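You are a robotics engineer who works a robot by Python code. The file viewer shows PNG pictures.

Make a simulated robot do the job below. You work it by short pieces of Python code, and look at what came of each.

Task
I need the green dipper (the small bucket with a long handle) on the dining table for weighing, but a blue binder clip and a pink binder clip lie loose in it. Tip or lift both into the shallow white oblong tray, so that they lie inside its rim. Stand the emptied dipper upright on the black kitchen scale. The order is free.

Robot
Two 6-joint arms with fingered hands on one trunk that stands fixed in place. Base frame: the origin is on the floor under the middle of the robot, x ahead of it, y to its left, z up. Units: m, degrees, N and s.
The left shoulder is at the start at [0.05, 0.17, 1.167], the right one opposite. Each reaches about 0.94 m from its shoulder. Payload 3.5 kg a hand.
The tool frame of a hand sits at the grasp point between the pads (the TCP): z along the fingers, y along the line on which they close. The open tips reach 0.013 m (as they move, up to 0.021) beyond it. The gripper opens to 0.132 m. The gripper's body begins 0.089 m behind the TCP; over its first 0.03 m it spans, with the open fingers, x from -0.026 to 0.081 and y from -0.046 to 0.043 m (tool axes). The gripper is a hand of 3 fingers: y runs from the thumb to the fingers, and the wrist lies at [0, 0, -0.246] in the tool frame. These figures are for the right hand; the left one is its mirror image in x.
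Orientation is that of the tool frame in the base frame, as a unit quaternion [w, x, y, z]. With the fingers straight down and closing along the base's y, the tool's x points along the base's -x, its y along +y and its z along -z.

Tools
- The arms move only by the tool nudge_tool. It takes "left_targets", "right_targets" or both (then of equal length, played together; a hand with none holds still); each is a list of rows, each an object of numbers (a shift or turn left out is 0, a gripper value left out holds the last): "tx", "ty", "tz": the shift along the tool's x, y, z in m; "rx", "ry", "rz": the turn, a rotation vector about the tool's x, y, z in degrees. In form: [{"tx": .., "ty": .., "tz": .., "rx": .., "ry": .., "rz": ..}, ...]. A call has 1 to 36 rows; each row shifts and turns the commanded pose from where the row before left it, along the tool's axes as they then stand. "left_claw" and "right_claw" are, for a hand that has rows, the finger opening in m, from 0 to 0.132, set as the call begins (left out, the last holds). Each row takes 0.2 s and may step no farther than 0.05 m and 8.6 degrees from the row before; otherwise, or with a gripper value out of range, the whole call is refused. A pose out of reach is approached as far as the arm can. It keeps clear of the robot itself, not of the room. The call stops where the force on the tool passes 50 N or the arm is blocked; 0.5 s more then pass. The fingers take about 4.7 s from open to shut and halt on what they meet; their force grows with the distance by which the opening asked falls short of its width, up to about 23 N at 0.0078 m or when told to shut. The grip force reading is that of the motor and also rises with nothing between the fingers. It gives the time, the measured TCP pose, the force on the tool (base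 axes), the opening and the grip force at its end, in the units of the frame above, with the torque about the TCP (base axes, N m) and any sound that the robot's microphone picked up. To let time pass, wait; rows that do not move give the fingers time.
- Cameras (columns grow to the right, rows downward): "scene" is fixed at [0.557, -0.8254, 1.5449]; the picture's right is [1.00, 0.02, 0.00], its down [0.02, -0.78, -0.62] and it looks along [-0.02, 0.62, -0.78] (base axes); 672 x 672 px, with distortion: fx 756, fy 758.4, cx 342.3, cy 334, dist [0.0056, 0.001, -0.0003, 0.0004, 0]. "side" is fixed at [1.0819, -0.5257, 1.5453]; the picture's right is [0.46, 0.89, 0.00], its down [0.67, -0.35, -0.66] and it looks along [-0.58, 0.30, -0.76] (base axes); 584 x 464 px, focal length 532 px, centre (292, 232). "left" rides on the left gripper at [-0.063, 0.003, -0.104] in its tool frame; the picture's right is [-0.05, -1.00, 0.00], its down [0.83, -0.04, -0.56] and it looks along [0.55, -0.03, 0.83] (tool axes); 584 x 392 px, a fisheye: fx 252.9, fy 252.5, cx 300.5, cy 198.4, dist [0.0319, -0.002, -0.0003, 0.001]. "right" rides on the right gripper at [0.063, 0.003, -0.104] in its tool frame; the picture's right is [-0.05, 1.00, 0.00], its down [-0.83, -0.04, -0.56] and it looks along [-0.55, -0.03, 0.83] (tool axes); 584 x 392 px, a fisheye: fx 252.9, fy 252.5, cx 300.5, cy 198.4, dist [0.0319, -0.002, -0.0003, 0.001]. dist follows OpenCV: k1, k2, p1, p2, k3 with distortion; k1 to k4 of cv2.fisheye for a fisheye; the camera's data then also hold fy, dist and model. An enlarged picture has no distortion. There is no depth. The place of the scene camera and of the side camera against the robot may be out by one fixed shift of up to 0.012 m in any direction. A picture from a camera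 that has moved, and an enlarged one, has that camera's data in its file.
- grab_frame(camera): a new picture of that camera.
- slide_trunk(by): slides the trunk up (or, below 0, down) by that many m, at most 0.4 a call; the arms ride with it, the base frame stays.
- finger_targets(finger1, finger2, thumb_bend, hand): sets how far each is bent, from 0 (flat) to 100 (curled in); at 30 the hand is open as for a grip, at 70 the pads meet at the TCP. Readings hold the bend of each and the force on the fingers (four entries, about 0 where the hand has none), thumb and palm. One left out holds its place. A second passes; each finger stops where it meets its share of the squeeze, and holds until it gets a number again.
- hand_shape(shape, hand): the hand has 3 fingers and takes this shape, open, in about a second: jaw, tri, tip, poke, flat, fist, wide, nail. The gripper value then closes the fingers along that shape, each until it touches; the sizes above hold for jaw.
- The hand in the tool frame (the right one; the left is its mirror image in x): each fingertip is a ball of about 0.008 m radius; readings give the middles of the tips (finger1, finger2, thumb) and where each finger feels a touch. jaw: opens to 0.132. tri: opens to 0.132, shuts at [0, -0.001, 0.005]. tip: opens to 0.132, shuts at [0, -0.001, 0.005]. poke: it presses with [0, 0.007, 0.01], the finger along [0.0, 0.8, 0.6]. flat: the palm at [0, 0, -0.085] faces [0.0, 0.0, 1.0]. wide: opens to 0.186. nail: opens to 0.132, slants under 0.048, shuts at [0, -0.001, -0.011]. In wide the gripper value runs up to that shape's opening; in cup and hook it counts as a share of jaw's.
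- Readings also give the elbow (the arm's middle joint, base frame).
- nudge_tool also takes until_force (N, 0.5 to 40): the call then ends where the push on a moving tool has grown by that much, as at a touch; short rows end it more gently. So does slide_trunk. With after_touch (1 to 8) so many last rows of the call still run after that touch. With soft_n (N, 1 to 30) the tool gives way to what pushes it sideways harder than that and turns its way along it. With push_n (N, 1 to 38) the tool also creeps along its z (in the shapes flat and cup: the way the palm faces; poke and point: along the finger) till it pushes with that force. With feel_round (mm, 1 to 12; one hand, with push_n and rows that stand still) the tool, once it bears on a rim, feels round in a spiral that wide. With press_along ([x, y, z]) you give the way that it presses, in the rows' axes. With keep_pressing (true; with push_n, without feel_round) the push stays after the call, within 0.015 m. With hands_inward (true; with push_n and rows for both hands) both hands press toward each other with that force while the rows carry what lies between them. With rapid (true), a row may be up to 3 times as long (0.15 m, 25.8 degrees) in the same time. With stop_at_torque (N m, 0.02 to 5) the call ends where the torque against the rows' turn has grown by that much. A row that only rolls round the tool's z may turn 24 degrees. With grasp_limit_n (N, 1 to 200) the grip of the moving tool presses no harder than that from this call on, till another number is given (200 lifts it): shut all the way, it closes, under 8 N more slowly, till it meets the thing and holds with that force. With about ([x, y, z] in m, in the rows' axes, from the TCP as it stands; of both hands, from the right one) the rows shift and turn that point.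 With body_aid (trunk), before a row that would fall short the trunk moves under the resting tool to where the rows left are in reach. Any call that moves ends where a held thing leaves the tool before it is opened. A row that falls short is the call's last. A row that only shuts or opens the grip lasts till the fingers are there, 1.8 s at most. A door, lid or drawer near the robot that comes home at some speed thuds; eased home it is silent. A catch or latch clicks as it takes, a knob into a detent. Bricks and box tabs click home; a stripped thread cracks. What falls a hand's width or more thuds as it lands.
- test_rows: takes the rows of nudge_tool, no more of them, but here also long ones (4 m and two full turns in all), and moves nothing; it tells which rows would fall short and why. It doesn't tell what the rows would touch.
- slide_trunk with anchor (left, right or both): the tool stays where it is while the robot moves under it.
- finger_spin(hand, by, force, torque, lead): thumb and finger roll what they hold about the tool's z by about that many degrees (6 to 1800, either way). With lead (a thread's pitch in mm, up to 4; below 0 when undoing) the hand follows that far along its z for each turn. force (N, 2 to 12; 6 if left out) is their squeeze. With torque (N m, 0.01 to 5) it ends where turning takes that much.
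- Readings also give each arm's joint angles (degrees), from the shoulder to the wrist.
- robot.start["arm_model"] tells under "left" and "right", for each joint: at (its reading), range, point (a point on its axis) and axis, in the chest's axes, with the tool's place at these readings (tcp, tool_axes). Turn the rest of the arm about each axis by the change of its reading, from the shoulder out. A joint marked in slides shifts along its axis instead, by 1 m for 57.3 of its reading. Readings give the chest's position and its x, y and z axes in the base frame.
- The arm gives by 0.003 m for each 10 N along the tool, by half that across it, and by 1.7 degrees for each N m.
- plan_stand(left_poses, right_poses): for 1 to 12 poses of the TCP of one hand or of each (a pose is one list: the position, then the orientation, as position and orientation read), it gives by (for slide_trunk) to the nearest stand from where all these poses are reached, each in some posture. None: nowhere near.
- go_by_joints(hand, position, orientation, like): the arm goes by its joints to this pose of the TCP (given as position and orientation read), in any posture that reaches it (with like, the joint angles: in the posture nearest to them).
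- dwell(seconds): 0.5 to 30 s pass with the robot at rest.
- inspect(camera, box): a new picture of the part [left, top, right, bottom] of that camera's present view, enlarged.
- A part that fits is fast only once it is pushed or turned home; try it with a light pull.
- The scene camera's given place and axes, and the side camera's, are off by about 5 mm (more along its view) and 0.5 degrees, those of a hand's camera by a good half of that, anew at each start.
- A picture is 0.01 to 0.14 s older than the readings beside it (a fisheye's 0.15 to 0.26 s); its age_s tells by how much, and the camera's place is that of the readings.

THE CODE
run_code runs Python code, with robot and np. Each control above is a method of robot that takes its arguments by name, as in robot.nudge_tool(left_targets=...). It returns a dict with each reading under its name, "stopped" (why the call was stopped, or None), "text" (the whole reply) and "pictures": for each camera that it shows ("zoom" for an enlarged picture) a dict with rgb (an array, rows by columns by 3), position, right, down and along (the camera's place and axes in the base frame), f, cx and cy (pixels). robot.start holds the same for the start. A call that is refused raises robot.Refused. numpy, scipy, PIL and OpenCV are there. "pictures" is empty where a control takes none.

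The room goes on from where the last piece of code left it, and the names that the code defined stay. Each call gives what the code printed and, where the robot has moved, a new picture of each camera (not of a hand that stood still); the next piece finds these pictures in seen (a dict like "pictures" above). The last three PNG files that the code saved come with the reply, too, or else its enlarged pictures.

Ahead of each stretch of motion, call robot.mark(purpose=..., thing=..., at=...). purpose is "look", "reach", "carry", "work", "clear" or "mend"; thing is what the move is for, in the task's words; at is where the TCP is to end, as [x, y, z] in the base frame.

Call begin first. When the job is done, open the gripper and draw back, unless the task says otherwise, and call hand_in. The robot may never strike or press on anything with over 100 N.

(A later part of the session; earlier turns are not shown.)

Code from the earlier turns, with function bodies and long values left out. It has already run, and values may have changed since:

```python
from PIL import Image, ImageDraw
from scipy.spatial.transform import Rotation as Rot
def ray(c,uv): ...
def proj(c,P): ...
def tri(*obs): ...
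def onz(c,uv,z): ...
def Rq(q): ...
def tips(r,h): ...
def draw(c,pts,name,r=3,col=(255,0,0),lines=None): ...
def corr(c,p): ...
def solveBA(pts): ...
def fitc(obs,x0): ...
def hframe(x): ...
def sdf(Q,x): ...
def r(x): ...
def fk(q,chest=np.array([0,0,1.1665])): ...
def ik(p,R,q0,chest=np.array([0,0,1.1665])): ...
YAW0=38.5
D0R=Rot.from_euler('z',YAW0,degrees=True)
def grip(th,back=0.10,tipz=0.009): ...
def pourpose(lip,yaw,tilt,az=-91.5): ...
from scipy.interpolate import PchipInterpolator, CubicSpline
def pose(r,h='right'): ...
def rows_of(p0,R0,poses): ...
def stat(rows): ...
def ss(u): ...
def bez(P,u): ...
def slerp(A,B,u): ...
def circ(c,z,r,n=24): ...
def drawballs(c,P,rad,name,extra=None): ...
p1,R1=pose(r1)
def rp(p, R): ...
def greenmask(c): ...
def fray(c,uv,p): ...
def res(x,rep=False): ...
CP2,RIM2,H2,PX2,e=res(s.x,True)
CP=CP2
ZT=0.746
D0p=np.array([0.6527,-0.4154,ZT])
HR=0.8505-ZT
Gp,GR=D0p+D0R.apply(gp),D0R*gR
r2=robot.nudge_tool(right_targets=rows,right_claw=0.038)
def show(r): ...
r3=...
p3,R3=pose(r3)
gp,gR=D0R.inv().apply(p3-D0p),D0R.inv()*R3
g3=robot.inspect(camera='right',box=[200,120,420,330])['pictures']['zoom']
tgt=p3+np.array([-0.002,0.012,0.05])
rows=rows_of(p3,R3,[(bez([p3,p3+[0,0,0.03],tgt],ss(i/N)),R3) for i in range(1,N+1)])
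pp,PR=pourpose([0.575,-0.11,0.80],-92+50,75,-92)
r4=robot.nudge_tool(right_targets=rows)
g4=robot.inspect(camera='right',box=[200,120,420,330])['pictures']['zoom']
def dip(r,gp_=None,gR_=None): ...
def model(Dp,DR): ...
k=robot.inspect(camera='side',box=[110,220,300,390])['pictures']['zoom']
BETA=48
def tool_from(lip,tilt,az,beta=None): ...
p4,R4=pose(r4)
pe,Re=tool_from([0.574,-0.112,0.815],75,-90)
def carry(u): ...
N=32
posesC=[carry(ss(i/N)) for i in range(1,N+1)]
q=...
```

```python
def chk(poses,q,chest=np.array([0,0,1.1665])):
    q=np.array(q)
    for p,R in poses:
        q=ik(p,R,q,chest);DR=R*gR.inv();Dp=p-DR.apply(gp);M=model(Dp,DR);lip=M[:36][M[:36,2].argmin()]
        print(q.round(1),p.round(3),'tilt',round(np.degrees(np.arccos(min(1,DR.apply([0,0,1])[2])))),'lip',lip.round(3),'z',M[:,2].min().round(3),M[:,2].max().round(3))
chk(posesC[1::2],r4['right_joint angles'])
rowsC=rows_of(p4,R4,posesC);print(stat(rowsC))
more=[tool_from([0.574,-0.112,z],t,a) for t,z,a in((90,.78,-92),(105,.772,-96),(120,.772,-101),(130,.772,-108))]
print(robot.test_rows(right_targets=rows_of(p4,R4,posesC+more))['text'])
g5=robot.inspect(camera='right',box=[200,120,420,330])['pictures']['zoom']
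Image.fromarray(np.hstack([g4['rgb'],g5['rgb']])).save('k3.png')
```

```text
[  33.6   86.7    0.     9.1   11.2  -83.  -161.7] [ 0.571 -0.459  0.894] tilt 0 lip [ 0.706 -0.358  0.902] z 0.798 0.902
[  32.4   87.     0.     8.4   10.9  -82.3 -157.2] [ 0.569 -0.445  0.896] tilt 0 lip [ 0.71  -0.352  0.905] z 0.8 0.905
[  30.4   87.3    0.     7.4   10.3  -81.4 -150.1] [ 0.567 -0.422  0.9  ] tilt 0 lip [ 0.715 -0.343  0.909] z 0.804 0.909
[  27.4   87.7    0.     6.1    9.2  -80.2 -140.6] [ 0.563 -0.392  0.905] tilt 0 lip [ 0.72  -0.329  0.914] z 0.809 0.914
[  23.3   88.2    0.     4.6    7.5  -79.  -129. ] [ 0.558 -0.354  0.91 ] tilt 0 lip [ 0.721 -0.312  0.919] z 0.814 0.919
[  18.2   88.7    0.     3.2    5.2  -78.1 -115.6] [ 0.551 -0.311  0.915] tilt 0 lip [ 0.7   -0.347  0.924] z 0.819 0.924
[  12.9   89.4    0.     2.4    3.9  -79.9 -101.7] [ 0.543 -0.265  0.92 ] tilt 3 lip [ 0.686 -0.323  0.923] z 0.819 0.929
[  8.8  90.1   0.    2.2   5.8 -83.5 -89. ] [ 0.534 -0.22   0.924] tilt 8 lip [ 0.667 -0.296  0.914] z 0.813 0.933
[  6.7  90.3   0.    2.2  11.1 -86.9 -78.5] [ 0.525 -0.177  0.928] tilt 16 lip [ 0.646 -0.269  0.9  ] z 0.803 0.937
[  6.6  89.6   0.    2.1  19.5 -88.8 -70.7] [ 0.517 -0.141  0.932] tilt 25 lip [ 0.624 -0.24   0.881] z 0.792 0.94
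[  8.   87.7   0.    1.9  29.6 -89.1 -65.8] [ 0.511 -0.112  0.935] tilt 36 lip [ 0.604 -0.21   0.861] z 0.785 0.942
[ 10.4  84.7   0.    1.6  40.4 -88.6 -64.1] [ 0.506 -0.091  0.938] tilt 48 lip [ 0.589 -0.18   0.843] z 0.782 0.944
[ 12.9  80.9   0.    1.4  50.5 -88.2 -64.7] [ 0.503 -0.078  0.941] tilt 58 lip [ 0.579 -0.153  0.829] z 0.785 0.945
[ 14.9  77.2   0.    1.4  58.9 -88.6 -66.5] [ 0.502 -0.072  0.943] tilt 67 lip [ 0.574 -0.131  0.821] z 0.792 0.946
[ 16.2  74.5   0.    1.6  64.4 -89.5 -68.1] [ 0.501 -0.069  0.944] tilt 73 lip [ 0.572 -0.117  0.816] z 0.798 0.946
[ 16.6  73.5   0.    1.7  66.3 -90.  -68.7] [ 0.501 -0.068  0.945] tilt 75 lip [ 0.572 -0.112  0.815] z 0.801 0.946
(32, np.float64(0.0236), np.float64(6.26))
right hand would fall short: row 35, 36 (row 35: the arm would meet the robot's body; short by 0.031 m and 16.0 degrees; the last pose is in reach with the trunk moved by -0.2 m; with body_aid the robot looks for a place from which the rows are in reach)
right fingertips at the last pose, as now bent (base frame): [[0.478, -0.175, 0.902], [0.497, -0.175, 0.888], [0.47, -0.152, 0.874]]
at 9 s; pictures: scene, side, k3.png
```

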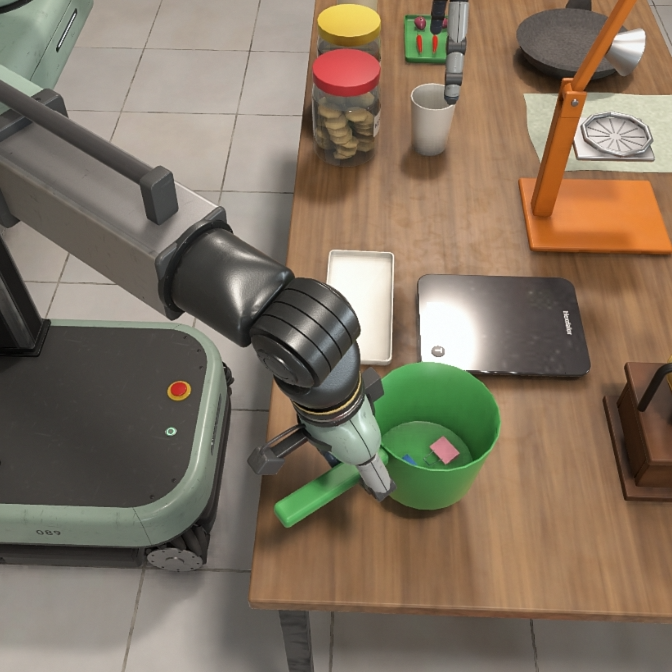

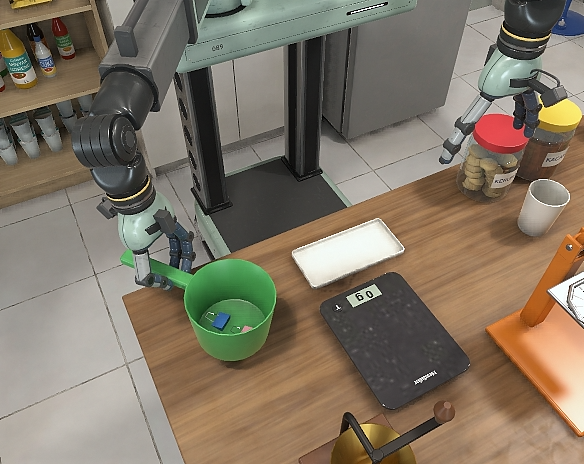

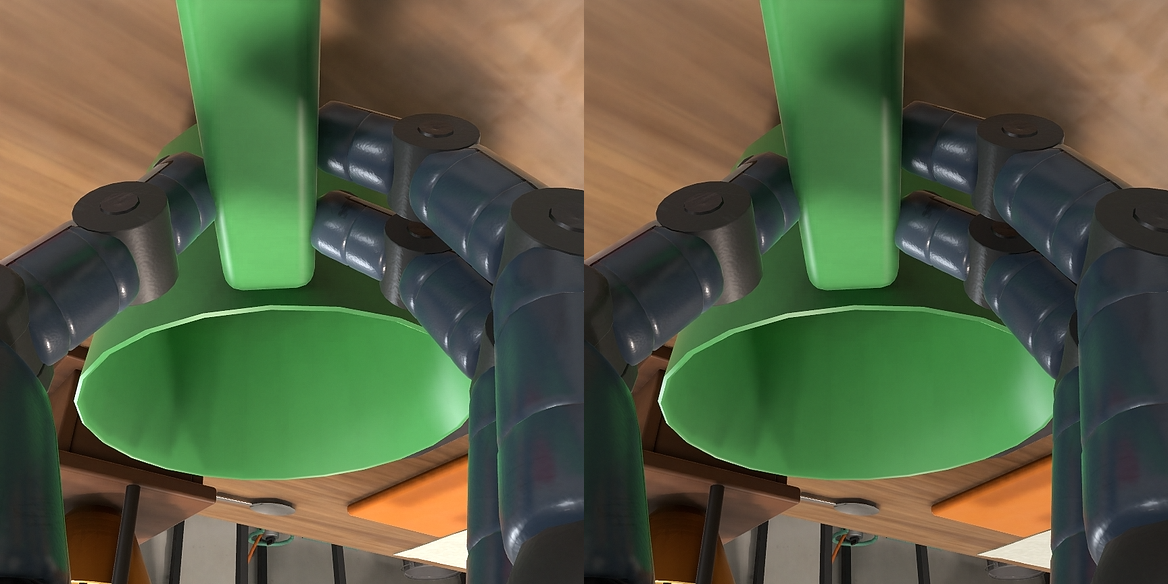

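```python
import re,time
def maxtilt(beta,az,lip=(0.574,-0.112,0.772),verbose=True):
    ts=list(range(100,141,3))
    mid=[posesC[15]]
    ps=mid+[tool_from([lip[0],lip[1],0.83],60,az,beta),tool_from([lip[0],lip[1],0.79],85,az,beta)]+[tool_from(lip,t,az,beta) for t in ts]
    t=robot.test_rows(right_targets=rows_of(p4,R4,ps))['text'].split('\n')[0]
    m=re.search(r'\(row (\d+): ([^;]*)',t)
    if m:
        i=int(m.group(1))-4;q=ik(*ps[int(m.group(1))-1],[28,55,0,5,90,-100,-70])
        print(beta,az,lip,'fails at',ts[i] if i>=0 else 'pre%d'%i,m.group(2),q.round(1))
    else: print(beta,az,lip,t)
for beta in (48,30,10):
    for az in (-80,-92,-105): maxtilt(beta,az)
```

```text
48 -80 (0.574, -0.112, 0.772) fails at 103 joint 5 at its end (1 is at the shoulder) [  25.8   61.2    0.     9.4   80.9 -116.   -76.1]
48 -92 (0.574, -0.112, 0.772) fails at pre-2 joint 3 at its end (1 is at the shoulder) [  7.6  79.9   0.   -0.   53.5 -79.6 -58.7]
48 -105 (0.574, -0.112, 0.772) fails at pre-2 joint 3 at its end (1 is at the shoulder) [  3.9  79.3   0.   -1.4  53.6 -66.  -49. ]
30 -80 (0.574, -0.112, 0.772) fails at 103 joint 5 at its end (1 is at the shoulder) [  24.    65.1    0.    10.4   80.  -116.6  -55.5]
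30 -92 (0.574, -0.112, 0.772) fails at 118 joint 5 at its end (1 is at the shoulder) [  28.5   56.7    0.    10.2   94.6 -116.3  -56.3]
30 -105 (0.574, -0.112, 0.772) fails at 112 the arm would meet the robot's body [  28.3   55.3    0.     5.9   95.6 -102.6  -61.3]
10 -80 (0.574, -0.112, 0.772) fails at 100 joint 5 at its end (1 is at the shoulder) [  20.9   69.2    0.    11.8   77.3 -116.2  -33.8]
10 -92 (0.574, -0.112, 0.772) fails at 115 joint 5 at its end (1 is at the shoulder) [  26.5   61.5    0.    11.6   91.7 -115.9  -34.5]
10 -105 (0.574, -0.112, 0.772) fails at 121 the arm would meet the robot's body [  29.4   55.7    0.     9.4   99.9 -110.6  -39.2]
at 9 s; pictures: scene, side
```

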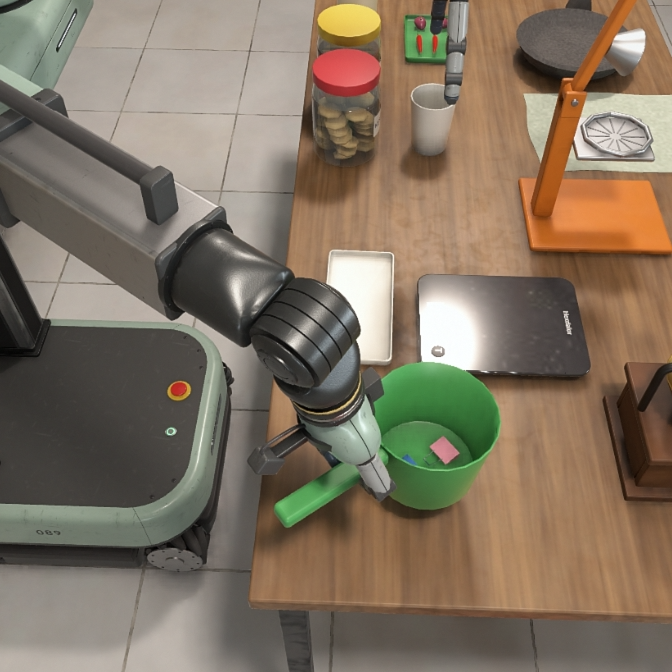

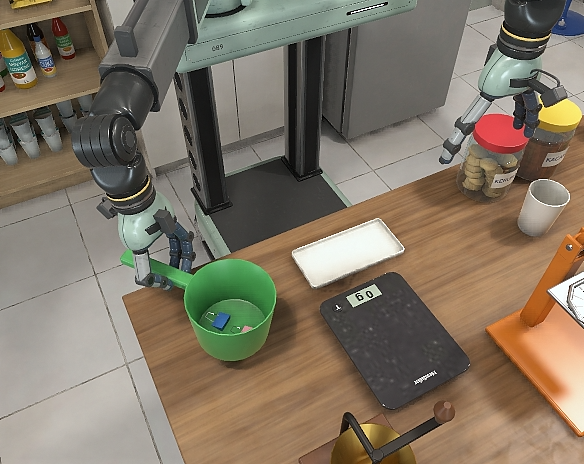

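```python
BETA=15
pe,Re=tool_from([0.577,-0.108,0.812],75,-96)
def carry(u):
    a0=YAW0-BETA
    az=a0+(-96-a0)*(1-(1-u)**1.25)
    tilt=75*np.clip((u-0.3)/0.7,0,1)**1.9
    _,R=tool_from([0,0,0],tilt,az)
    return bez([p4,p4+[-0.01,0.14,0.03],[0.54,-0.075,0.965],pe],u),R
N=36
def trap(u,a=0.2):
    v=1/(1-a)
    return v*u*u/(2*a) if u<a else (1-v*(1-u)**2/(2*a) if u>1-a else v*(u-a/2))
posesC=[carry(0.5*ss(i/N)+0.5*trap(i/N,0.25)) for i in range(1,N+1)]
chk(posesC[1::2],r4['right_joint angles'])
rowsC=rows_of(p4,R4,posesC);print(stat(rowsC))
more=[tool_from([0.577,-0.108,z],t,a) for t,z,a in((90,.778,-98),(100,.77,-99),(105,.77,-99.5),(110,.77,-100),(113,.77,-100),(116,.77,-100.5),(118,.77,-101),(120,.77,-101.5),(122,.77,-102))]
chk(more,[20,70,0,5,70,-90,-30])
print(robot.test_rows(right_targets=rows_of(p4,R4,posesC[1::2]+more))['text'])
```

```text
[  33.7   86.7    0.     9.1   11.2  -83.  -161.7] [ 0.571 -0.46   0.893] tilt 0 lip [ 0.706 -0.36   0.902] z 0.797 0.902
[  32.7   86.9    0.     8.5   10.9  -82.2 -157. ] [ 0.57  -0.449  0.896] tilt 0 lip [ 0.711 -0.358  0.904] z 0.8 0.904
[  31.    87.2    0.     7.7   10.2  -81.1 -149.3] [ 0.569 -0.431  0.899] tilt 0 lip [ 0.719 -0.355  0.908] z 0.804 0.908
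[  28.2   87.7    0.     6.5    8.9  -79.8 -138.5] [ 0.567 -0.405  0.905] tilt 0 lip [ 0.726 -0.35   0.913] z 0.809 0.913
[  24.4   88.3    0.     5.2    6.8  -78.6 -124.8] [ 0.564 -0.371  0.911] tilt 0 lip [ 0.73  -0.344  0.92 ] z 0.815 0.92
[  19.6   89.1    0.     4.     4.   -78.  -109.6] [ 0.562 -0.334  0.918] tilt 0 lip [ 0.73  -0.336  0.927] z 0.823 0.927
[ 14.2  90.    0.    3.2   0.9 -78.6 -93.5] [ 0.559 -0.294  0.926] tilt 0 lip [ 0.716 -0.349  0.933] z 0.829 0.934
[  8.9  91.1   0.    3.1  -1.2 -82.  -77.8] [ 0.556 -0.254  0.933] tilt 3 lip [ 0.701 -0.336  0.934] z 0.83 0.941
[  4.8  92.2   0.    3.6  -0.6 -86.8 -63.6] [ 0.554 -0.214  0.941] tilt 7 lip [ 0.682 -0.32   0.929] z 0.827 0.946
[  2.4  93.    0.    4.4   3.1 -91.5 -51.2] [ 0.552 -0.177  0.947] tilt 13 lip [ 0.66  -0.301  0.919] z 0.82 0.949
[  1.7  93.3   0.    5.    9.8 -94.8 -40.7] [ 0.551 -0.143  0.953] tilt 21 lip [ 0.635 -0.277  0.903] z 0.81 0.951
[  2.6  92.8   0.    5.3  18.6 -95.9 -32.2] [ 0.551 -0.114  0.959] tilt 30 lip [ 0.612 -0.25   0.884] z 0.8 0.951
[  4.5  91.3   0.    5.2  28.7 -94.9 -26.2] [ 0.552 -0.09   0.963] tilt 40 lip [ 0.592 -0.217  0.863] z 0.791 0.95
[  6.9  88.7   0.    4.8  39.5 -92.5 -23.1] [ 0.553 -0.073  0.966] tilt 51 lip [ 0.578 -0.183  0.843] z 0.787 0.948
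[  9.2  85.5   0.    4.3  49.2 -90.  -23. ] [ 0.555 -0.063  0.968] tilt 61 lip [ 0.571 -0.152  0.828] z 0.788 0.946
[ 10.9  82.5   0.    4.1  56.9 -88.5 -24.3] [ 0.557 -0.057  0.969] tilt 68 lip [ 0.57  -0.128  0.819] z 0.792 0.945
[ 12.   80.4   0.    4.1  61.9 -88.  -25.9] [ 0.558 -0.055  0.969] tilt 73 lip [ 0.57  -0.113  0.814] z 0.796 0.943
[ 12.3  79.6   0.    4.1  63.6 -88.  -26.5] [ 0.558 -0.055  0.97 ] tilt 75 lip [ 0.571 -0.107  0.812] z 0.798 0.943
(36, np.float64(0.0206), np.float64(6.38))
[ 19.7  70.2   0.    5.6  76.4 -94.1 -36.2] [ 0.554 -0.096  0.943] tilt 90 lip [ 0.571 -0.107  0.778] z 0.778 0.914
[ 23.5  65.1   0.    6.9  83.8 -99.9 -40. ] [ 0.55  -0.124  0.934] tilt 100 lip [ 0.571 -0.107  0.77 ] z 0.77 0.909
[  25.1   62.9    0.     7.5   87.5 -102.9  -41.2] [ 0.548 -0.138  0.932] tilt 105 lip [ 0.571 -0.107  0.77 ] z 0.77 0.916
[  26.5   60.7    0.     8.2   91.1 -105.9  -42.1] [ 0.545 -0.152  0.928] tilt 110 lip [ 0.571 -0.107  0.77 ] z 0.77 0.921
[  27.2   59.5    0.     8.8   93.1 -107.9  -42.4] [ 0.544 -0.16   0.926] tilt 113 lip [ 0.571 -0.107  0.77 ] z 0.77 0.924
[  27.8   58.1    0.     9.2   95.4 -109.5  -42.8] [ 0.542 -0.167  0.923] tilt 116 lip [ 0.571 -0.107  0.77 ] z 0.77 0.926
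[  28.2   57.1    0.     9.4   97.  -110.5  -43.1] [ 0.54  -0.172  0.92 ] tilt 118 lip [ 0.571 -0.107  0.77 ] z 0.77 0.928
[  28.5   56.1    0.     9.7   98.5 -111.5  -43.4] [ 0.538 -0.177  0.918] tilt 120 lip [ 0.571 -0.107  0.77 ] z 0.77 0.929
[  28.8   55.1    0.     9.9  100.1 -112.4  -43.7] [ 0.537 -0.182  0.915] tilt 122 lip [ 0.571 -0.107  0.77 ] z 0.77 0.93
right hand would fall short: row 26, 27 (row 26: the arm would meet the robot's body; short by 0.003 m and 1.0 degrees; the last pose is in reach with the trunk moved by -0.05 m; with body_aid the robot looks for a place from which the rows are in reach)
right fingertips at the last pose, as now bent (base frame): [[0.548, -0.187, 0.932], [0.556, -0.18, 0.911], [0.519, -0.173, 0.913]]
at 9 s; pictures: scene, side
```

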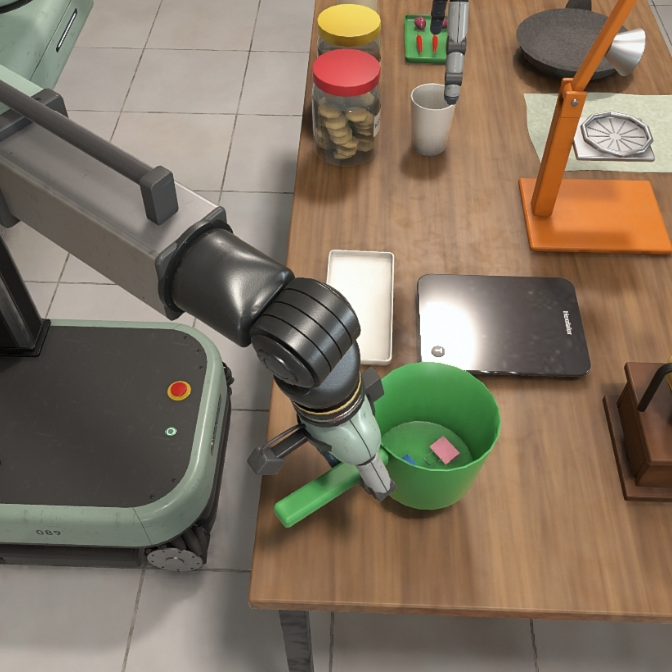

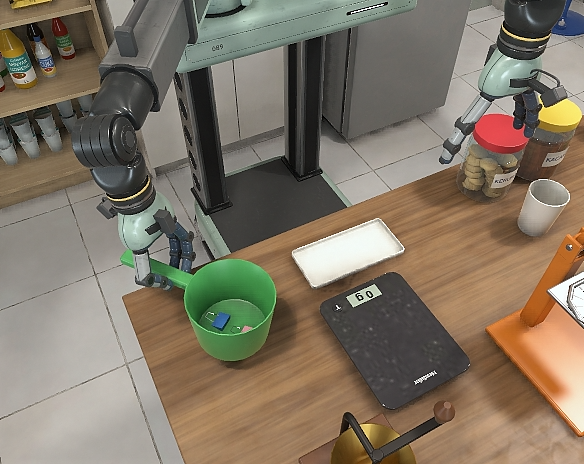

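```python
def seg(a,b,r,n=12): return [(np.array(a,float)+(np.array(b,float)-np.array(a,float))*t,r) for t in np.linspace(0,1,n)]
LS=seg([.669,-.055,1.037],[.669,-.05,1.085],.014)+seg([.669,-.05,1.085],[.669,-.01,1.13],.014)+seg([.669,.02,1.16],[.669,.02,1.24],.048)+seg([.669,.02,1.287],[.05,.17,1.167],.06,40)
RS=seg([0,0,-.12],[0,0,-.2],.048)+[(np.array([0,0,-.246]),.06),(np.array([.075,0,-.11]),.028)]
for sx in(-.014,.014):
    for sy in(-1,1): RS+=seg([sx,sy*.018,.005],[sx,sy*.06,-.04],.014,5)+seg([sx,sy*.06,-.04],[sx,sy*.035,-.09],.014,5)
def clear(poses,held=True):
    LP=np.array([a for a,_ in LS]);LR=np.array([a for _,a in LS]);out=[]
    for p,R in poses:
        P=p+R.apply(np.array([a for a,_ in RS]));rr=np.array([a for _,a in RS])
        if held:
            DR=R*gR.inv();Dp=p-DR.apply(gp);M=np.r_[model(Dp,DR),[Dp+DR.apply([-.19,0,.092])]];P=np.r_[P,M];rr=np.r_[rr,np.zeros(len(M)-1),.013]
        out.append((np.linalg.norm(P[:,None]-LP[None],axis=2)-rr[:,None]-LR[None]).min())
    return np.array(out)
c=clear(posesC);print(c.round(3))
if c.min()>0.035:
    robot.mark(purpose='carry',thing='green dipper',at=[float(v) for v in pe])
    r5=robot.nudge_tool(right_targets=rowsC);show(r5);print(pe,(pose(r5)[1]*Re.inv()).as_rotvec(degrees=True))
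    ka=robot.inspect(camera='scene',box=[260,130,480,380])['pictures']['zoom']
    kb=robot.inspect(camera='side',box=[270,110,470,300])['pictures']['zoom']
    drawballs(corr(ka,CP['scene']),tips(r5,'right'),[.008]*3,'k1.png',model(*dip(r5)))
    drawballs(corr(kb,CP['side']),tips(r5,'right'),[.008]*3,'k2.png',model(*dip(r5)))
```

```text
[0.297 0.295 0.293 0.289 0.285 0.279 0.273 0.265 0.256 0.247 0.237 0.225
 0.206 0.187 0.169 0.151 0.135 0.119 0.105 0.092 0.081 0.071 0.062 0.055
 0.05  0.046 0.043 0.041 0.041 0.041 0.041 0.042 0.043 0.044 0.044 0.044]
None
t: 16.6
right_position: [0.5551, -0.0553, 0.9715]
right_orientation: [-0.281, 0.565, 0.635, 0.446]
right_contact_force: [0.1, 0.6, -1.8]
right_ft_torque: [-0.05, 0.04, -0.02]
right_width: 0.0199
right_grip_force: 22.6
right_shape: jaw
right_bend: [65.0, 65.0, 64.0]
right_finger forces: [11.0, 10.6, 0.1, 0.0, 21.9, 0.0]
right_fingertips: [[0.0126, 0.0159, 0.0049], [-0.0122, 0.0172, 0.0058], [0.0002, -0.0175, 0.0027]]
right_touch: [[0.0118, 0.0112, 0.0053], [-0.0115, 0.0114, 0.0051], [0.0005, -0.0131, 0.004]]
right_joint angles: [12.4, 80.0, 0.0, 3.9, 63.6, -88.2, -26.4]
right_elbow: [0.4264, -0.2512, 1.0997]
right joints allow a turn about the tool's z of: [190.0, -140.0]
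trunk travel left (down, up): [-0.652, 0.058]
chest position: [0.0002, 0.0, 1.1665]
[ 0.5585 -0.0545  0.9696] [-0.0432 -0.1509  0.0018]
at 17 s; pictures: scene, right, side, k1.png, k2.png
```

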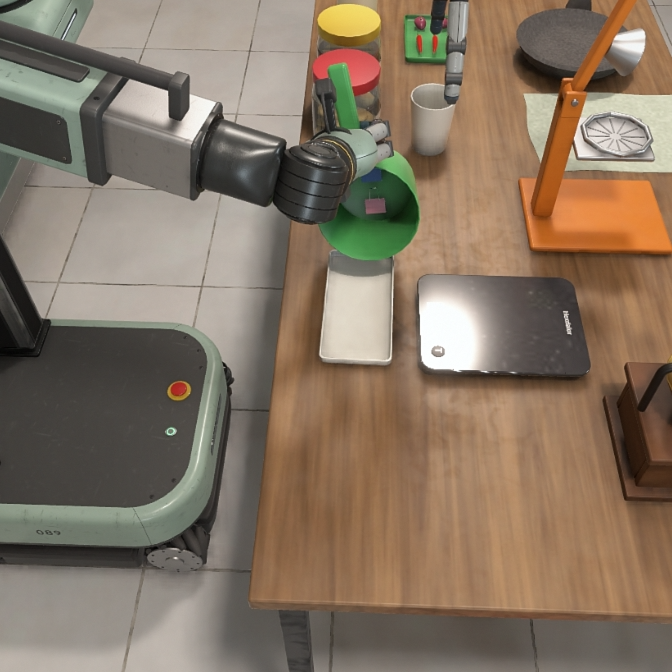

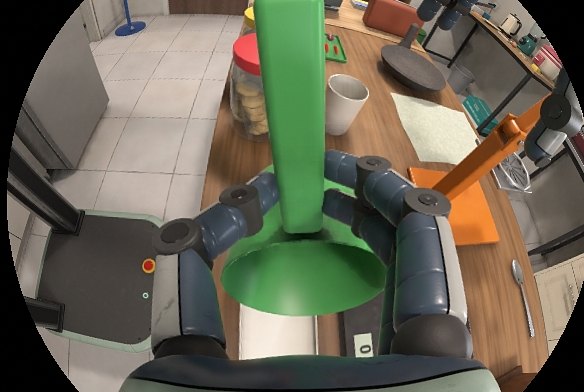

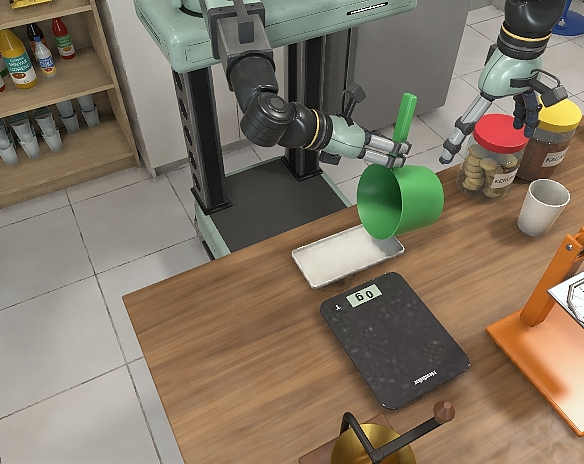

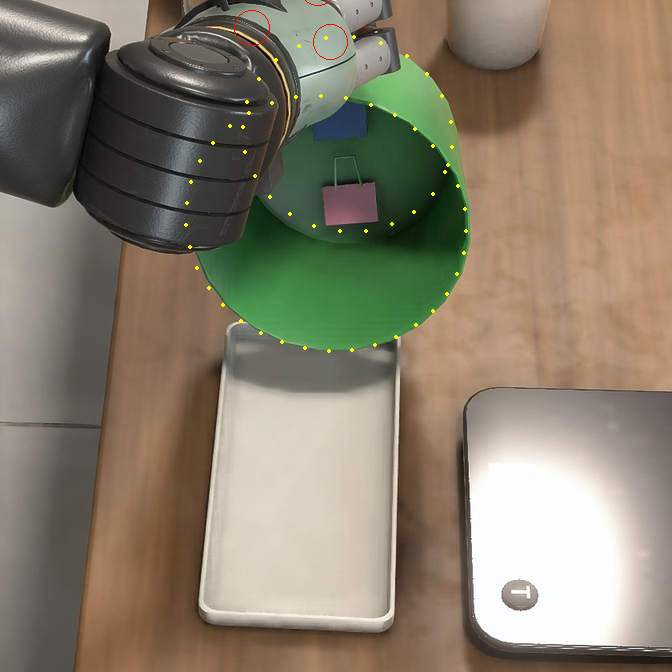

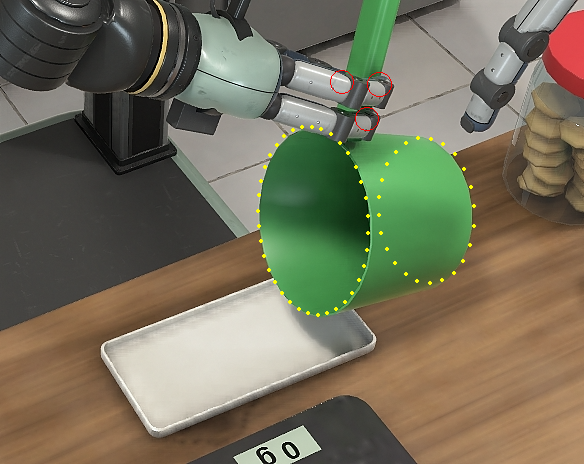

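```python
kc=robot.inspect(camera='scene',box=[325,145,435,255])['pictures']['zoom']
Dp,DR=dip(r5)
orig=np.array([PX2[k] for k in('pink1','pink2','pink3','pink4','blue1')])
loc=D0R.inv().apply(orig-D0p);print(loc)
drawballs(corr(kc,CP['scene']),[],[],'k1.png',Dp+DR.apply(loc)) if False else draw(corr(kc,CP['scene']),Dp+DR.apply(loc),'k1.png')
print(r5['text'][-300:])
```

```text
[[ 0.0172  0.0094  0.0133]
 [ 0.0371  0.0093  0.0187]
 [ 0.037  -0.0176  0.0188]
 [ 0.0178 -0.0173  0.0119]
 [-0.0115  0.0145  0.0181]]
0.0, 0.0, 3.9, 63.6, -88.2, -26.4]
right_elbow: [0.4264, -0.2512, 1.0997]
right joints allow a turn about the tool's z of: [190.0, -140.0]
trunk travel left (down, up): [-0.652, 0.058]
chest position: [0.0002, 0.0, 1.1665]
chest axes: [[1.0, 0.0, -0.0003], [0.0, 1.0, 0.0003], [0.0003, -0.0003, 1.0]]
at 17 s; pictures: k1.png
```

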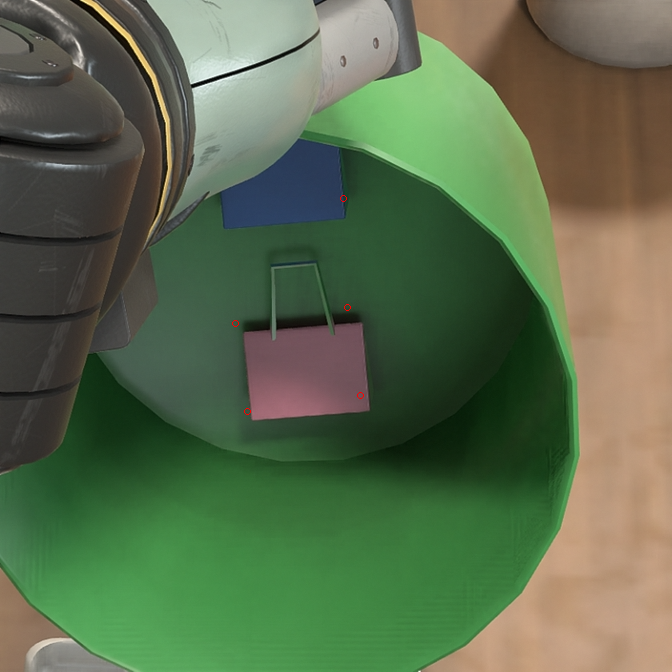

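```python
TC=np.array([PX2[k] for k in('tray_xy','tray_Xy','tray_XY','tray_xY')]);TC[:,2]=0.758
TR=np.concatenate([np.linspace(TC[i],TC[(i+1)%4],60) for i in range(4)]+[np.linspace([.651,-.253,.767],[.653,-.084,.767],50)])
SURF=np.concatenate([circ([0,0],HR*t,0.056+0.012*t,90) for t in np.linspace(0,1,30)])
def trayclear(poses):
    out=[]
    for p,R in poses:
        DR=R*gR.inv();Dp=p-DR.apply(gp);M=Dp+DR.apply(SURF);M=M[M[:,2]<M[:,2].min()+0.05]
        out.append(np.linalg.norm(M[:,None]-TR[None],axis=2).min())
    return np.array(out)
p5,R5=pose(r5)
lip5=np.array([0.577,-0.108,0.812])+(p5-pe)
lipf=PchipInterpolator([75,81,87,95,105,135],np.array([lip5,[0.574,-0.103,0.786],[0.574,-0.100,0.772],[0.574,-0.099,0.768],[0.574,-0.099,0.767],[0.574,-0.099,0.769]]))
azf=PchipInterpolator([75,90,105,118,135],[-96,-97,-98,-100.5,-103])
tf=PchipInterpolator([0,2,9,14,35,36],[75,76.5,88,93,111.6,112])
posesP=[tool_from(lipf(t),float(t),float(azf(t))) for t in tf(np.arange(1,37))]
rowsP=rows_of(p5,R5,posesP);print(stat(rowsP));tc=trayclear(posesP);print(tc.round(3))
t=robot.test_rows(right_targets=rowsP)['text'];print(t)
if t.startswith('every row') and tc.min()>0.012:
    robot.mark(purpose='work',thing='blue and pink binder clips, tipped from the green dipper into the white tray',at=[float(v) for v in posesP[-1][0]])
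    r6=robot.nudge_tool(right_targets=rowsP);show(r6);print(posesP[-1][0])
    ka=robot.inspect(camera='scene',box=[270,190,460,380])['pictures']['zoom']
    kb=robot.inspect(camera='side',box=[275,160,445,300])['pictures']['zoom']
    kl=robot.inspect(camera='left',box=[290,90,470,220])['pictures']['zoom']
```

```text
(36, np.float64(0.0066), np.float64(1.92))
[0.042 0.039 0.034 0.029 0.025 0.022 0.019 0.018 0.018 0.019 0.019 0.02
 0.02  0.021 0.021 0.021 0.021 0.021 0.021 0.021 0.021 0.02  0.02  0.02
 0.02  0.02  0.02  0.02  0.02  0.02  0.02  0.02  0.02  0.02  0.02  0.02 ]
every row is in reach
right fingertips at the last pose, as now bent (base frame): [[0.556, -0.149, 0.939], [0.564, -0.146, 0.917], [0.527, -0.141, 0.92]]
None
t: 24.3
right_position: [0.5436, -0.1487, 0.9235]
right_orientation: [-0.407, 0.444, 0.456, 0.655]
right_contact_force: [-0.4, -0.3, -0.5]
right_ft_torque: [-0.06, 0.03, -0.04]
right_width: 0.0204
right_grip_force: 22.1
right_shape: jaw
right_bend: [65.0, 65.0, 64.0]
right_finger forces: [10.8, 11.1, 0.0, 0.0, 22.1, 0.0]
right_fingertips: [[0.0126, 0.0159, 0.0049], [-0.0122, 0.0172, 0.0058], [0.0002, -0.0175, 0.0027]]
right_touch: [[0.0115, 0.0115, 0.0052], [-0.0119, 0.0099, 0.005], [-0.0001, -0.0134, 0.0031]]
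right_joint angles: [25.9, 59.6, 0.0, 8.6, 92.8, -107.2, -42.6]
right_elbow: [0.4152, -0.3485, 0.9296]
right joints allow a turn about the tool's z of: [210.0, -130.0]
trunk travel left (down, up): [-0.652, 0.058]
chest position: [0.0002, -0.0002, 1.1665]
[ 0.5416 -0.1484  0.9237]
at 24 s; pictures: scene, right, side, 057_zoom.png, 058_zoom.png, 059_zoom.png
```

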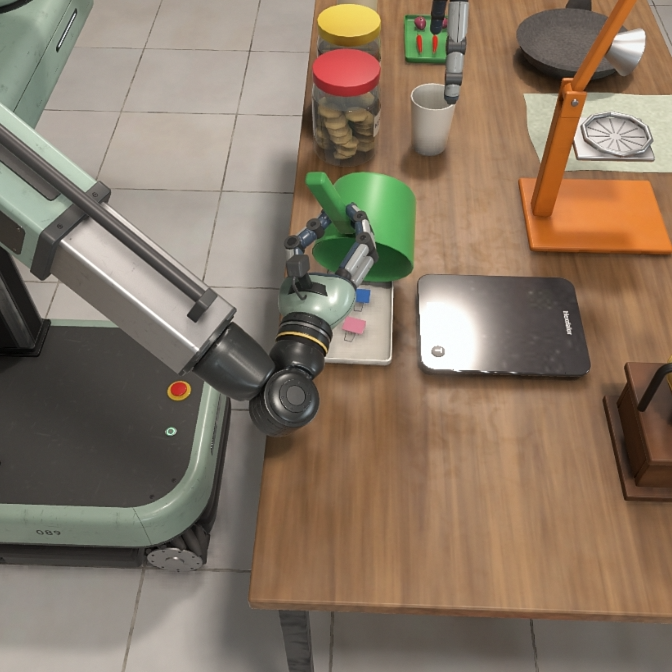

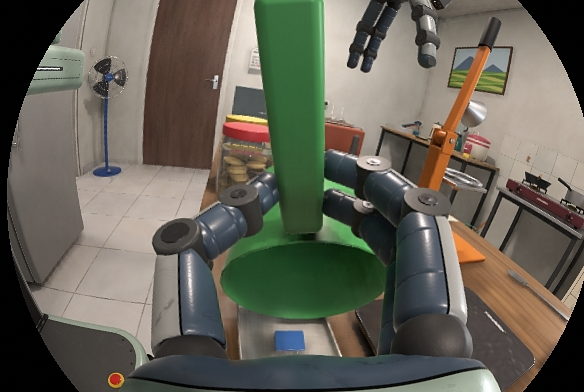

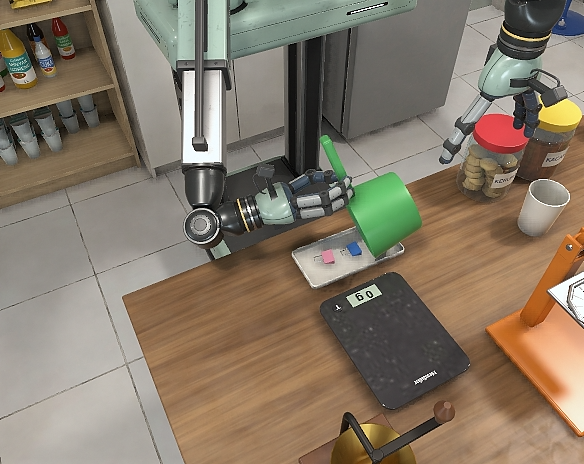

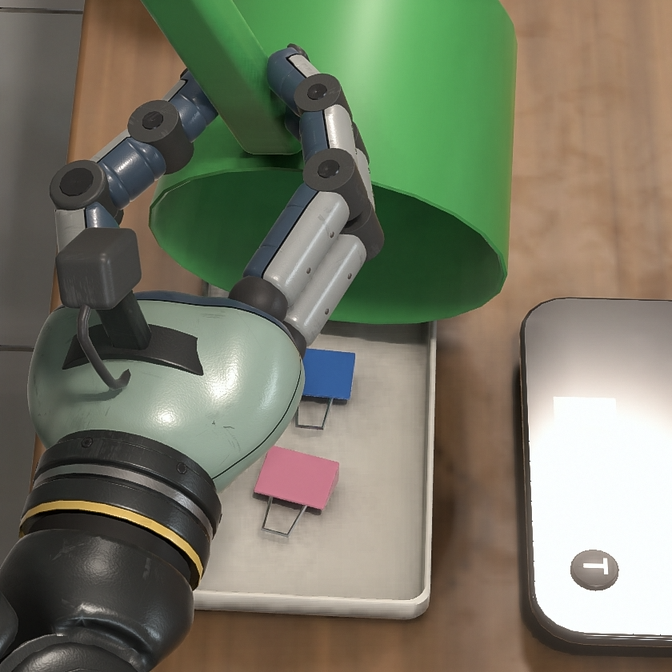

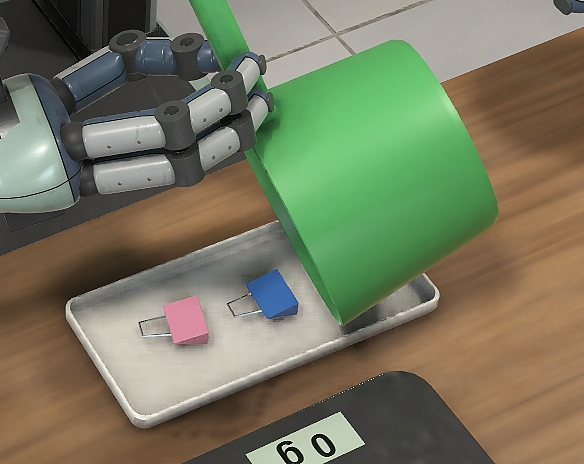

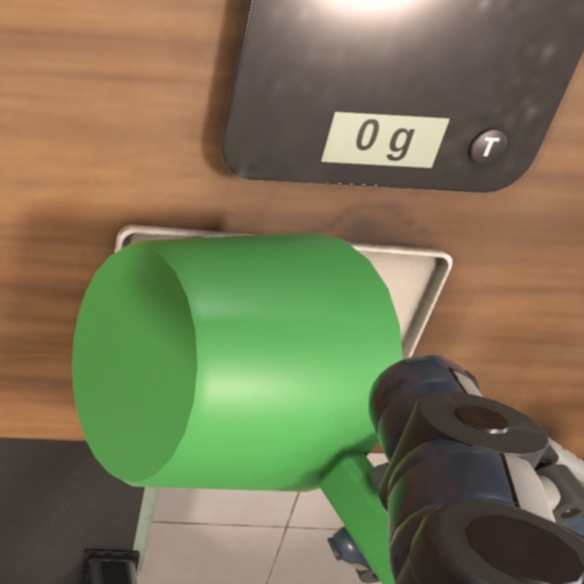

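```python
p6,R6=pose(r6)
ZS=0.7665
def place_pose(h,yaw=0,sag=1.9,c=(0.770,-0.168)):
    DR=Rot.from_euler('z',yaw,degrees=True);Dp=np.array([c[0],c[1],ZS+h])
    return Dp+DR.apply(gp),DR*Rot.from_euler('y',-sag,degrees=True)*gR
pa,Ra=place_pose(0.014)
def back(u):
    return bez([p6,p6+[0.005,0.005,0.075],pa+[-0.02,0,0.10],pa],u),slerp(R6,Ra,trap(min(1,u/0.92),0.12))
N=34
posesB=[back(trap(i/N,0.15)) for i in range(1,N+1)]
chk(posesB[1::2],r6['right_joint angles'])
rowsB=rows_of(p6,R6,posesB);print(stat(rowsB));print(trayclear(posesB).round(3));print(clear(posesB).round(3))
print(robot.test_rows(right_targets=rowsB)['text'])
```

```text
[  26.    59.7    0.     8.6   92.8 -107.2  -42.5] [ 0.544 -0.149  0.926] tilt 112 lip [ 0.571 -0.098  0.77 ] z 0.77 0.924
[  25.8   61.2    0.     8.5   91.5 -107.3  -42.6] [ 0.545 -0.148  0.935] tilt 111 lip [ 0.574 -0.101  0.778] z 0.778 0.93
[  25.4   65.3    0.     8.6   85.9 -108.   -45.2] [ 0.549 -0.148  0.946] tilt 105 lip [ 0.587 -0.117  0.787] z 0.787 0.933
[  24.5   70.4    0.     8.9   78.2 -108.7  -49.3] [ 0.555 -0.148  0.956] tilt 96 lip [ 0.596 -0.138  0.798] z 0.798 0.933
[  23.1   75.     0.     9.2   70.5 -108.8  -53.7] [ 0.564 -0.149  0.962] tilt 87 lip [ 0.619 -0.159  0.809] z 0.809 0.945
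[  21.3   79.3    0.     9.6   62.6 -108.3  -58.4] [ 0.573 -0.151  0.967] tilt 78 lip [ 0.634 -0.181  0.822] z 0.813 0.955
[  19.2   82.9    0.     9.8   54.6 -107.1  -63.4] [ 0.584 -0.153  0.968] tilt 68 lip [ 0.661 -0.198  0.836] z 0.809 0.962
[  16.9   86.     0.    10.    46.5 -105.   -68.4] [ 0.595 -0.154  0.967] tilt 58 lip [ 0.688 -0.212  0.851] z 0.807 0.966
[  14.3   88.4    0.    10.    38.4 -102.1  -73.2] [ 0.607 -0.157  0.963] tilt 48 lip [ 0.704 -0.227  0.867] z 0.806 0.968
[ 11.4  90.    0.    9.8  30.4 -98.2 -77.9] [ 0.619 -0.159  0.957] tilt 38 lip [ 0.73  -0.234  0.882] z 0.808 0.965
[  8.4  90.9   0.    9.4  22.4 -93.3 -82. ] [ 0.63  -0.161  0.949] tilt 28 lip [ 0.754 -0.236  0.897] z 0.81 0.959
[  5.2  90.9   0.    8.8  14.4 -87.4 -85.5] [ 0.641 -0.162  0.938] tilt 17 lip [ 0.764 -0.239  0.91 ] z 0.814 0.95
[  2.   89.9   0.    8.1   6.3 -80.6 -88.1] [ 0.651 -0.164  0.924] tilt 7 lip [ 0.77  -0.238  0.92 ] z 0.818 0.937
[ -0.1  88.1   0.    7.7   0.8 -74.9 -89.2] [ 0.659 -0.165  0.909] tilt 2 lip [ 0.7   -0.202  0.918] z 0.814 0.922
[ -0.4  86.3   0.    7.9  -0.1 -72.6 -89.4] [ 0.666 -0.166  0.892] tilt 2 lip [ 0.698 -0.168  0.902] z 0.798 0.906
[ -0.4  85.1   0.    8.2  -0.1 -71.5 -89.4] [ 0.669 -0.166  0.88 ] tilt 2 lip [ 0.701 -0.168  0.89 ] z 0.786 0.895
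[ -0.4  84.7   0.    8.2  -0.1 -71.1 -89.4] [ 0.67  -0.166  0.876] tilt 2 lip [ 0.702 -0.168  0.886] z 0.782 0.891
(34, np.float64(0.0094), np.float64(5.65))
[0.02  0.022 0.024 0.028 0.031 0.034 0.037 0.041 0.045 0.048 0.051 0.051
 0.046 0.042 0.04  0.039 0.04  0.042 0.045 0.05  0.054 0.059 0.063 0.067
 0.069 0.071 0.072 0.071 0.07  0.068 0.067 0.067 0.067 0.067]
[0.121 0.119 0.116 0.113 0.11  0.109 0.109 0.109 0.109 0.109 0.103 0.097
 0.092 0.086 0.08  0.075 0.069 0.064 0.059 0.055 0.052 0.05  0.049 0.049
 0.052 0.054 0.056 0.056 0.055 0.055 0.055 0.055 0.055 0.055]
every row is in reach
right fingertips at the last pose, as now bent (base frame): [[0.659, -0.149, 0.868], [0.682, -0.148, 0.874], [0.67, -0.183, 0.873]]
at 24 s; pictures: scene, side
```

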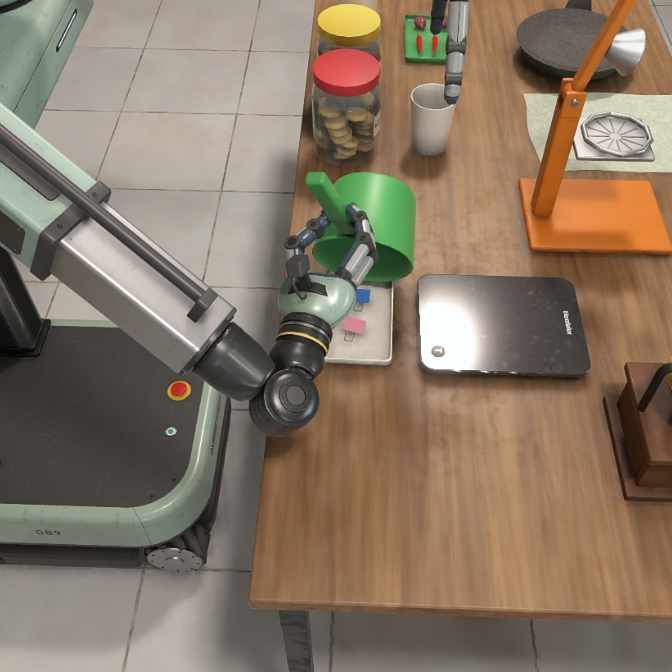

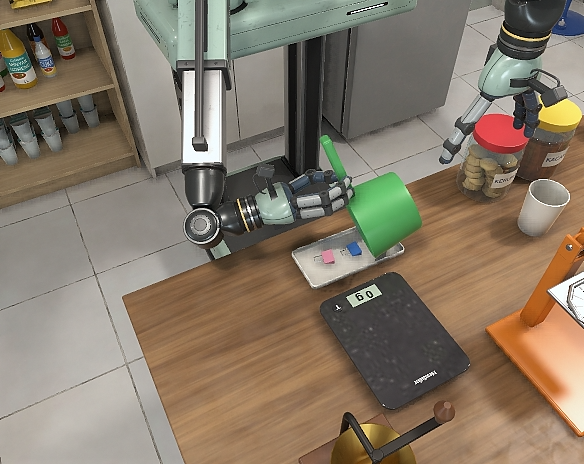

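```python
N=28
posesB=[back(trap(i/N,0.15)) for i in range(1,N+1)];rowsB=rows_of(p6,R6,posesB);print(stat(rowsB))
robot.mark(purpose='carry',thing='green dipper, onto the black kitchen scale',at=[float(v) for v in place_pose(0)[0]])
r7=robot.nudge_tool(right_targets=rowsB);show(r7);print(pa)
p7,R7=pose(r7)
ka=robot.inspect(camera='scene',box=[400,170,620,390])['pictures']['zoom']
kb=robot.inspect(camera='side',box=[300,220,490,420])['pictures']['zoom']
Dm=(np.array([0.770,-0.168,ZS+0.014])+p7-pa,Rot.identity())
drawballs(corr(ka,CP['scene']),tips(r7,'right'),[.008]*3,'k1.png',model(*Dm))
drawballs(corr(kb,CP['side']),tips(r7,'right'),[.008]*3,'k2.png',model(*Dm))
```

```text
(28, np.float64(0.0114), np.float64(6.86))
None
t: 30.2
right_position: [0.6697, -0.1641, 0.8767]
right_orientation: [0.118, 0.001, 0.993, 0.0]
right_contact_force: [0.3, 0.3, -1.4]
right_ft_torque: [0.01, 0.08, 0.02]
right_width: 0.0197
right_grip_force: 22.7
right_shape: jaw
right_bend: [65.0, 65.0, 64.0]
right_finger forces: [10.1, 11.6, 0.0, 0.0, 21.7, 0.1]
right_fingertips: [[0.0126, 0.0159, 0.0049], [-0.0124, 0.0161, 0.0051], [-0.0005, -0.0191, 0.0042]]
right_touch: [[0.0123, 0.0114, 0.0056], [-0.0114, 0.0109, 0.0052], [0.0005, -0.0123, 0.0037]]
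right_joint angles: [-0.6, 85.0, 0.0, 8.2, -0.2, -71.4, -89.3]
right_elbow: [0.5117, -0.1655, 1.1282]
right joints allow a turn about the tool's z of: [260.0, -80.0]
trunk travel left (down, up): [-0.652, 0.058]
chest position: [0.0004, 0.0001, 1.1665]
[ 0.6696 -0.166   0.8763]
at 30 s; pictures: scene, right, side, k1.png, k2.png
```

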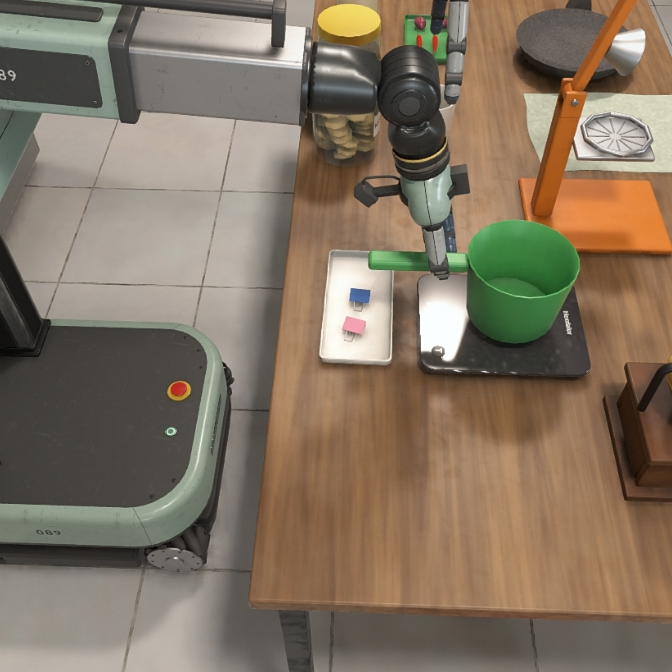

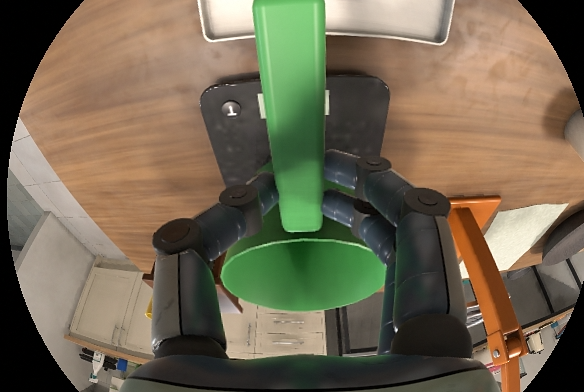

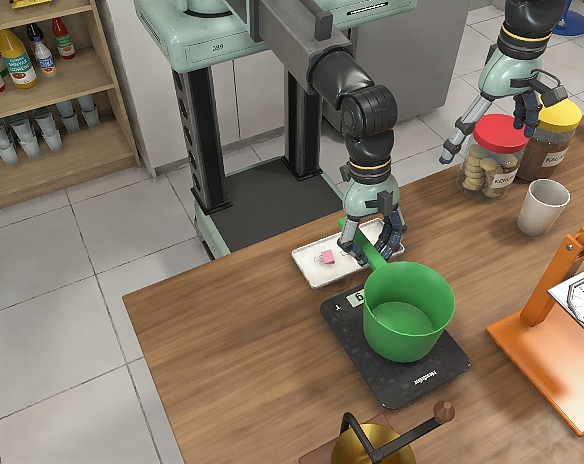

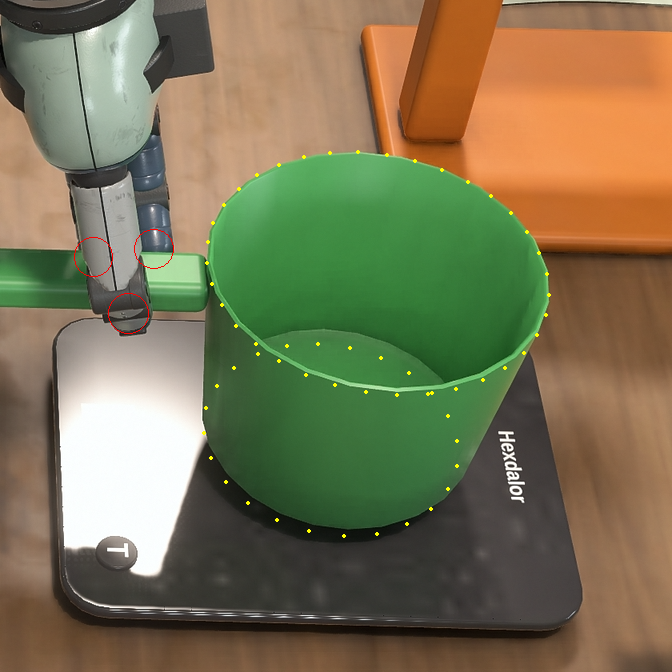

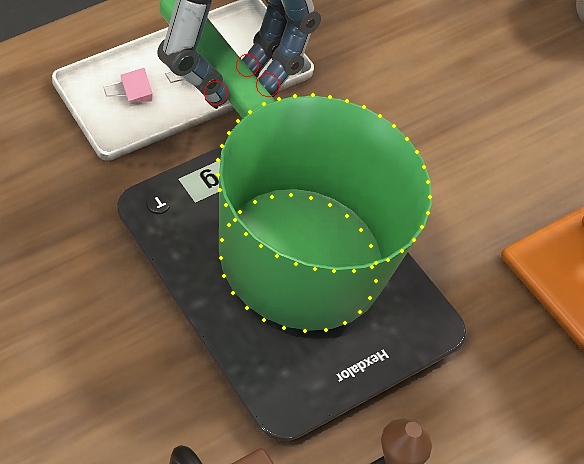

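```python
dz=np.cumsum([0.003,0.004,0.003,0.002,0.002,0.0015,0.0015,0.0015,0.0015])
rows=rows_of(p7,R7,[(p7-[0,0,d],R7) for d in dz])
r8=robot.nudge_tool(right_targets=rows,until_force=1.6);show(r8)
kl=robot.inspect(camera='left',box=[350,10,510,130])['pictures']['zoom']
kb=robot.inspect(camera='side',box=[300,220,490,420])['pictures']['zoom']
```

```text
stopped in row 9 (right hand): the force on the tool changed by as much as was asked; the commanded pose now lies on the row's line, as far along as the tool got
t: 32.7
right_position: [0.6694, -0.1642, 0.8586]
right_orientation: [0.119, 0.001, 0.993, 0.0]
right_contact_force: [-0.3, 0.0, -0.2]
right_ft_torque: [-0.02, 0.05, 0.0]
right_width: 0.0197
right_grip_force: 22.5
right_shape: jaw
right_bend: [65.0, 65.0, 64.0]
right_finger forces: [10.1, 11.6, 0.0, 0.0, 21.6, 0.0]
right_fingertips: [[0.0126, 0.0159, 0.0049], [-0.0124, 0.0161, 0.0051], [-0.0005, -0.0191, 0.0042]]
right_touch: [[0.012, 0.0112, 0.0053], [-0.0106, 0.0109, 0.0047], [0.0004, -0.0123, 0.0042]]
right_joint angles: [-0.6, 83.2, 0.0, 8.3, -0.1, -69.5, -89.3]
right_elbow: [0.5109, -0.1642, 1.1126]
right joints allow a turn about the tool's z of: [260.0, -80.0]
trunk travel left (down, up): [-0.652, 0.058]
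chest position: [0.0003, 0.0001, 1.1664]
stopped in row 9 (right hand): the force on the tool changed by as much as was asked; the commanded pose now lies on the row's line, as far along as the tool got
at 33 s; pictures: scene, right, side, 068_zoom.png, 069_zoom.png
```

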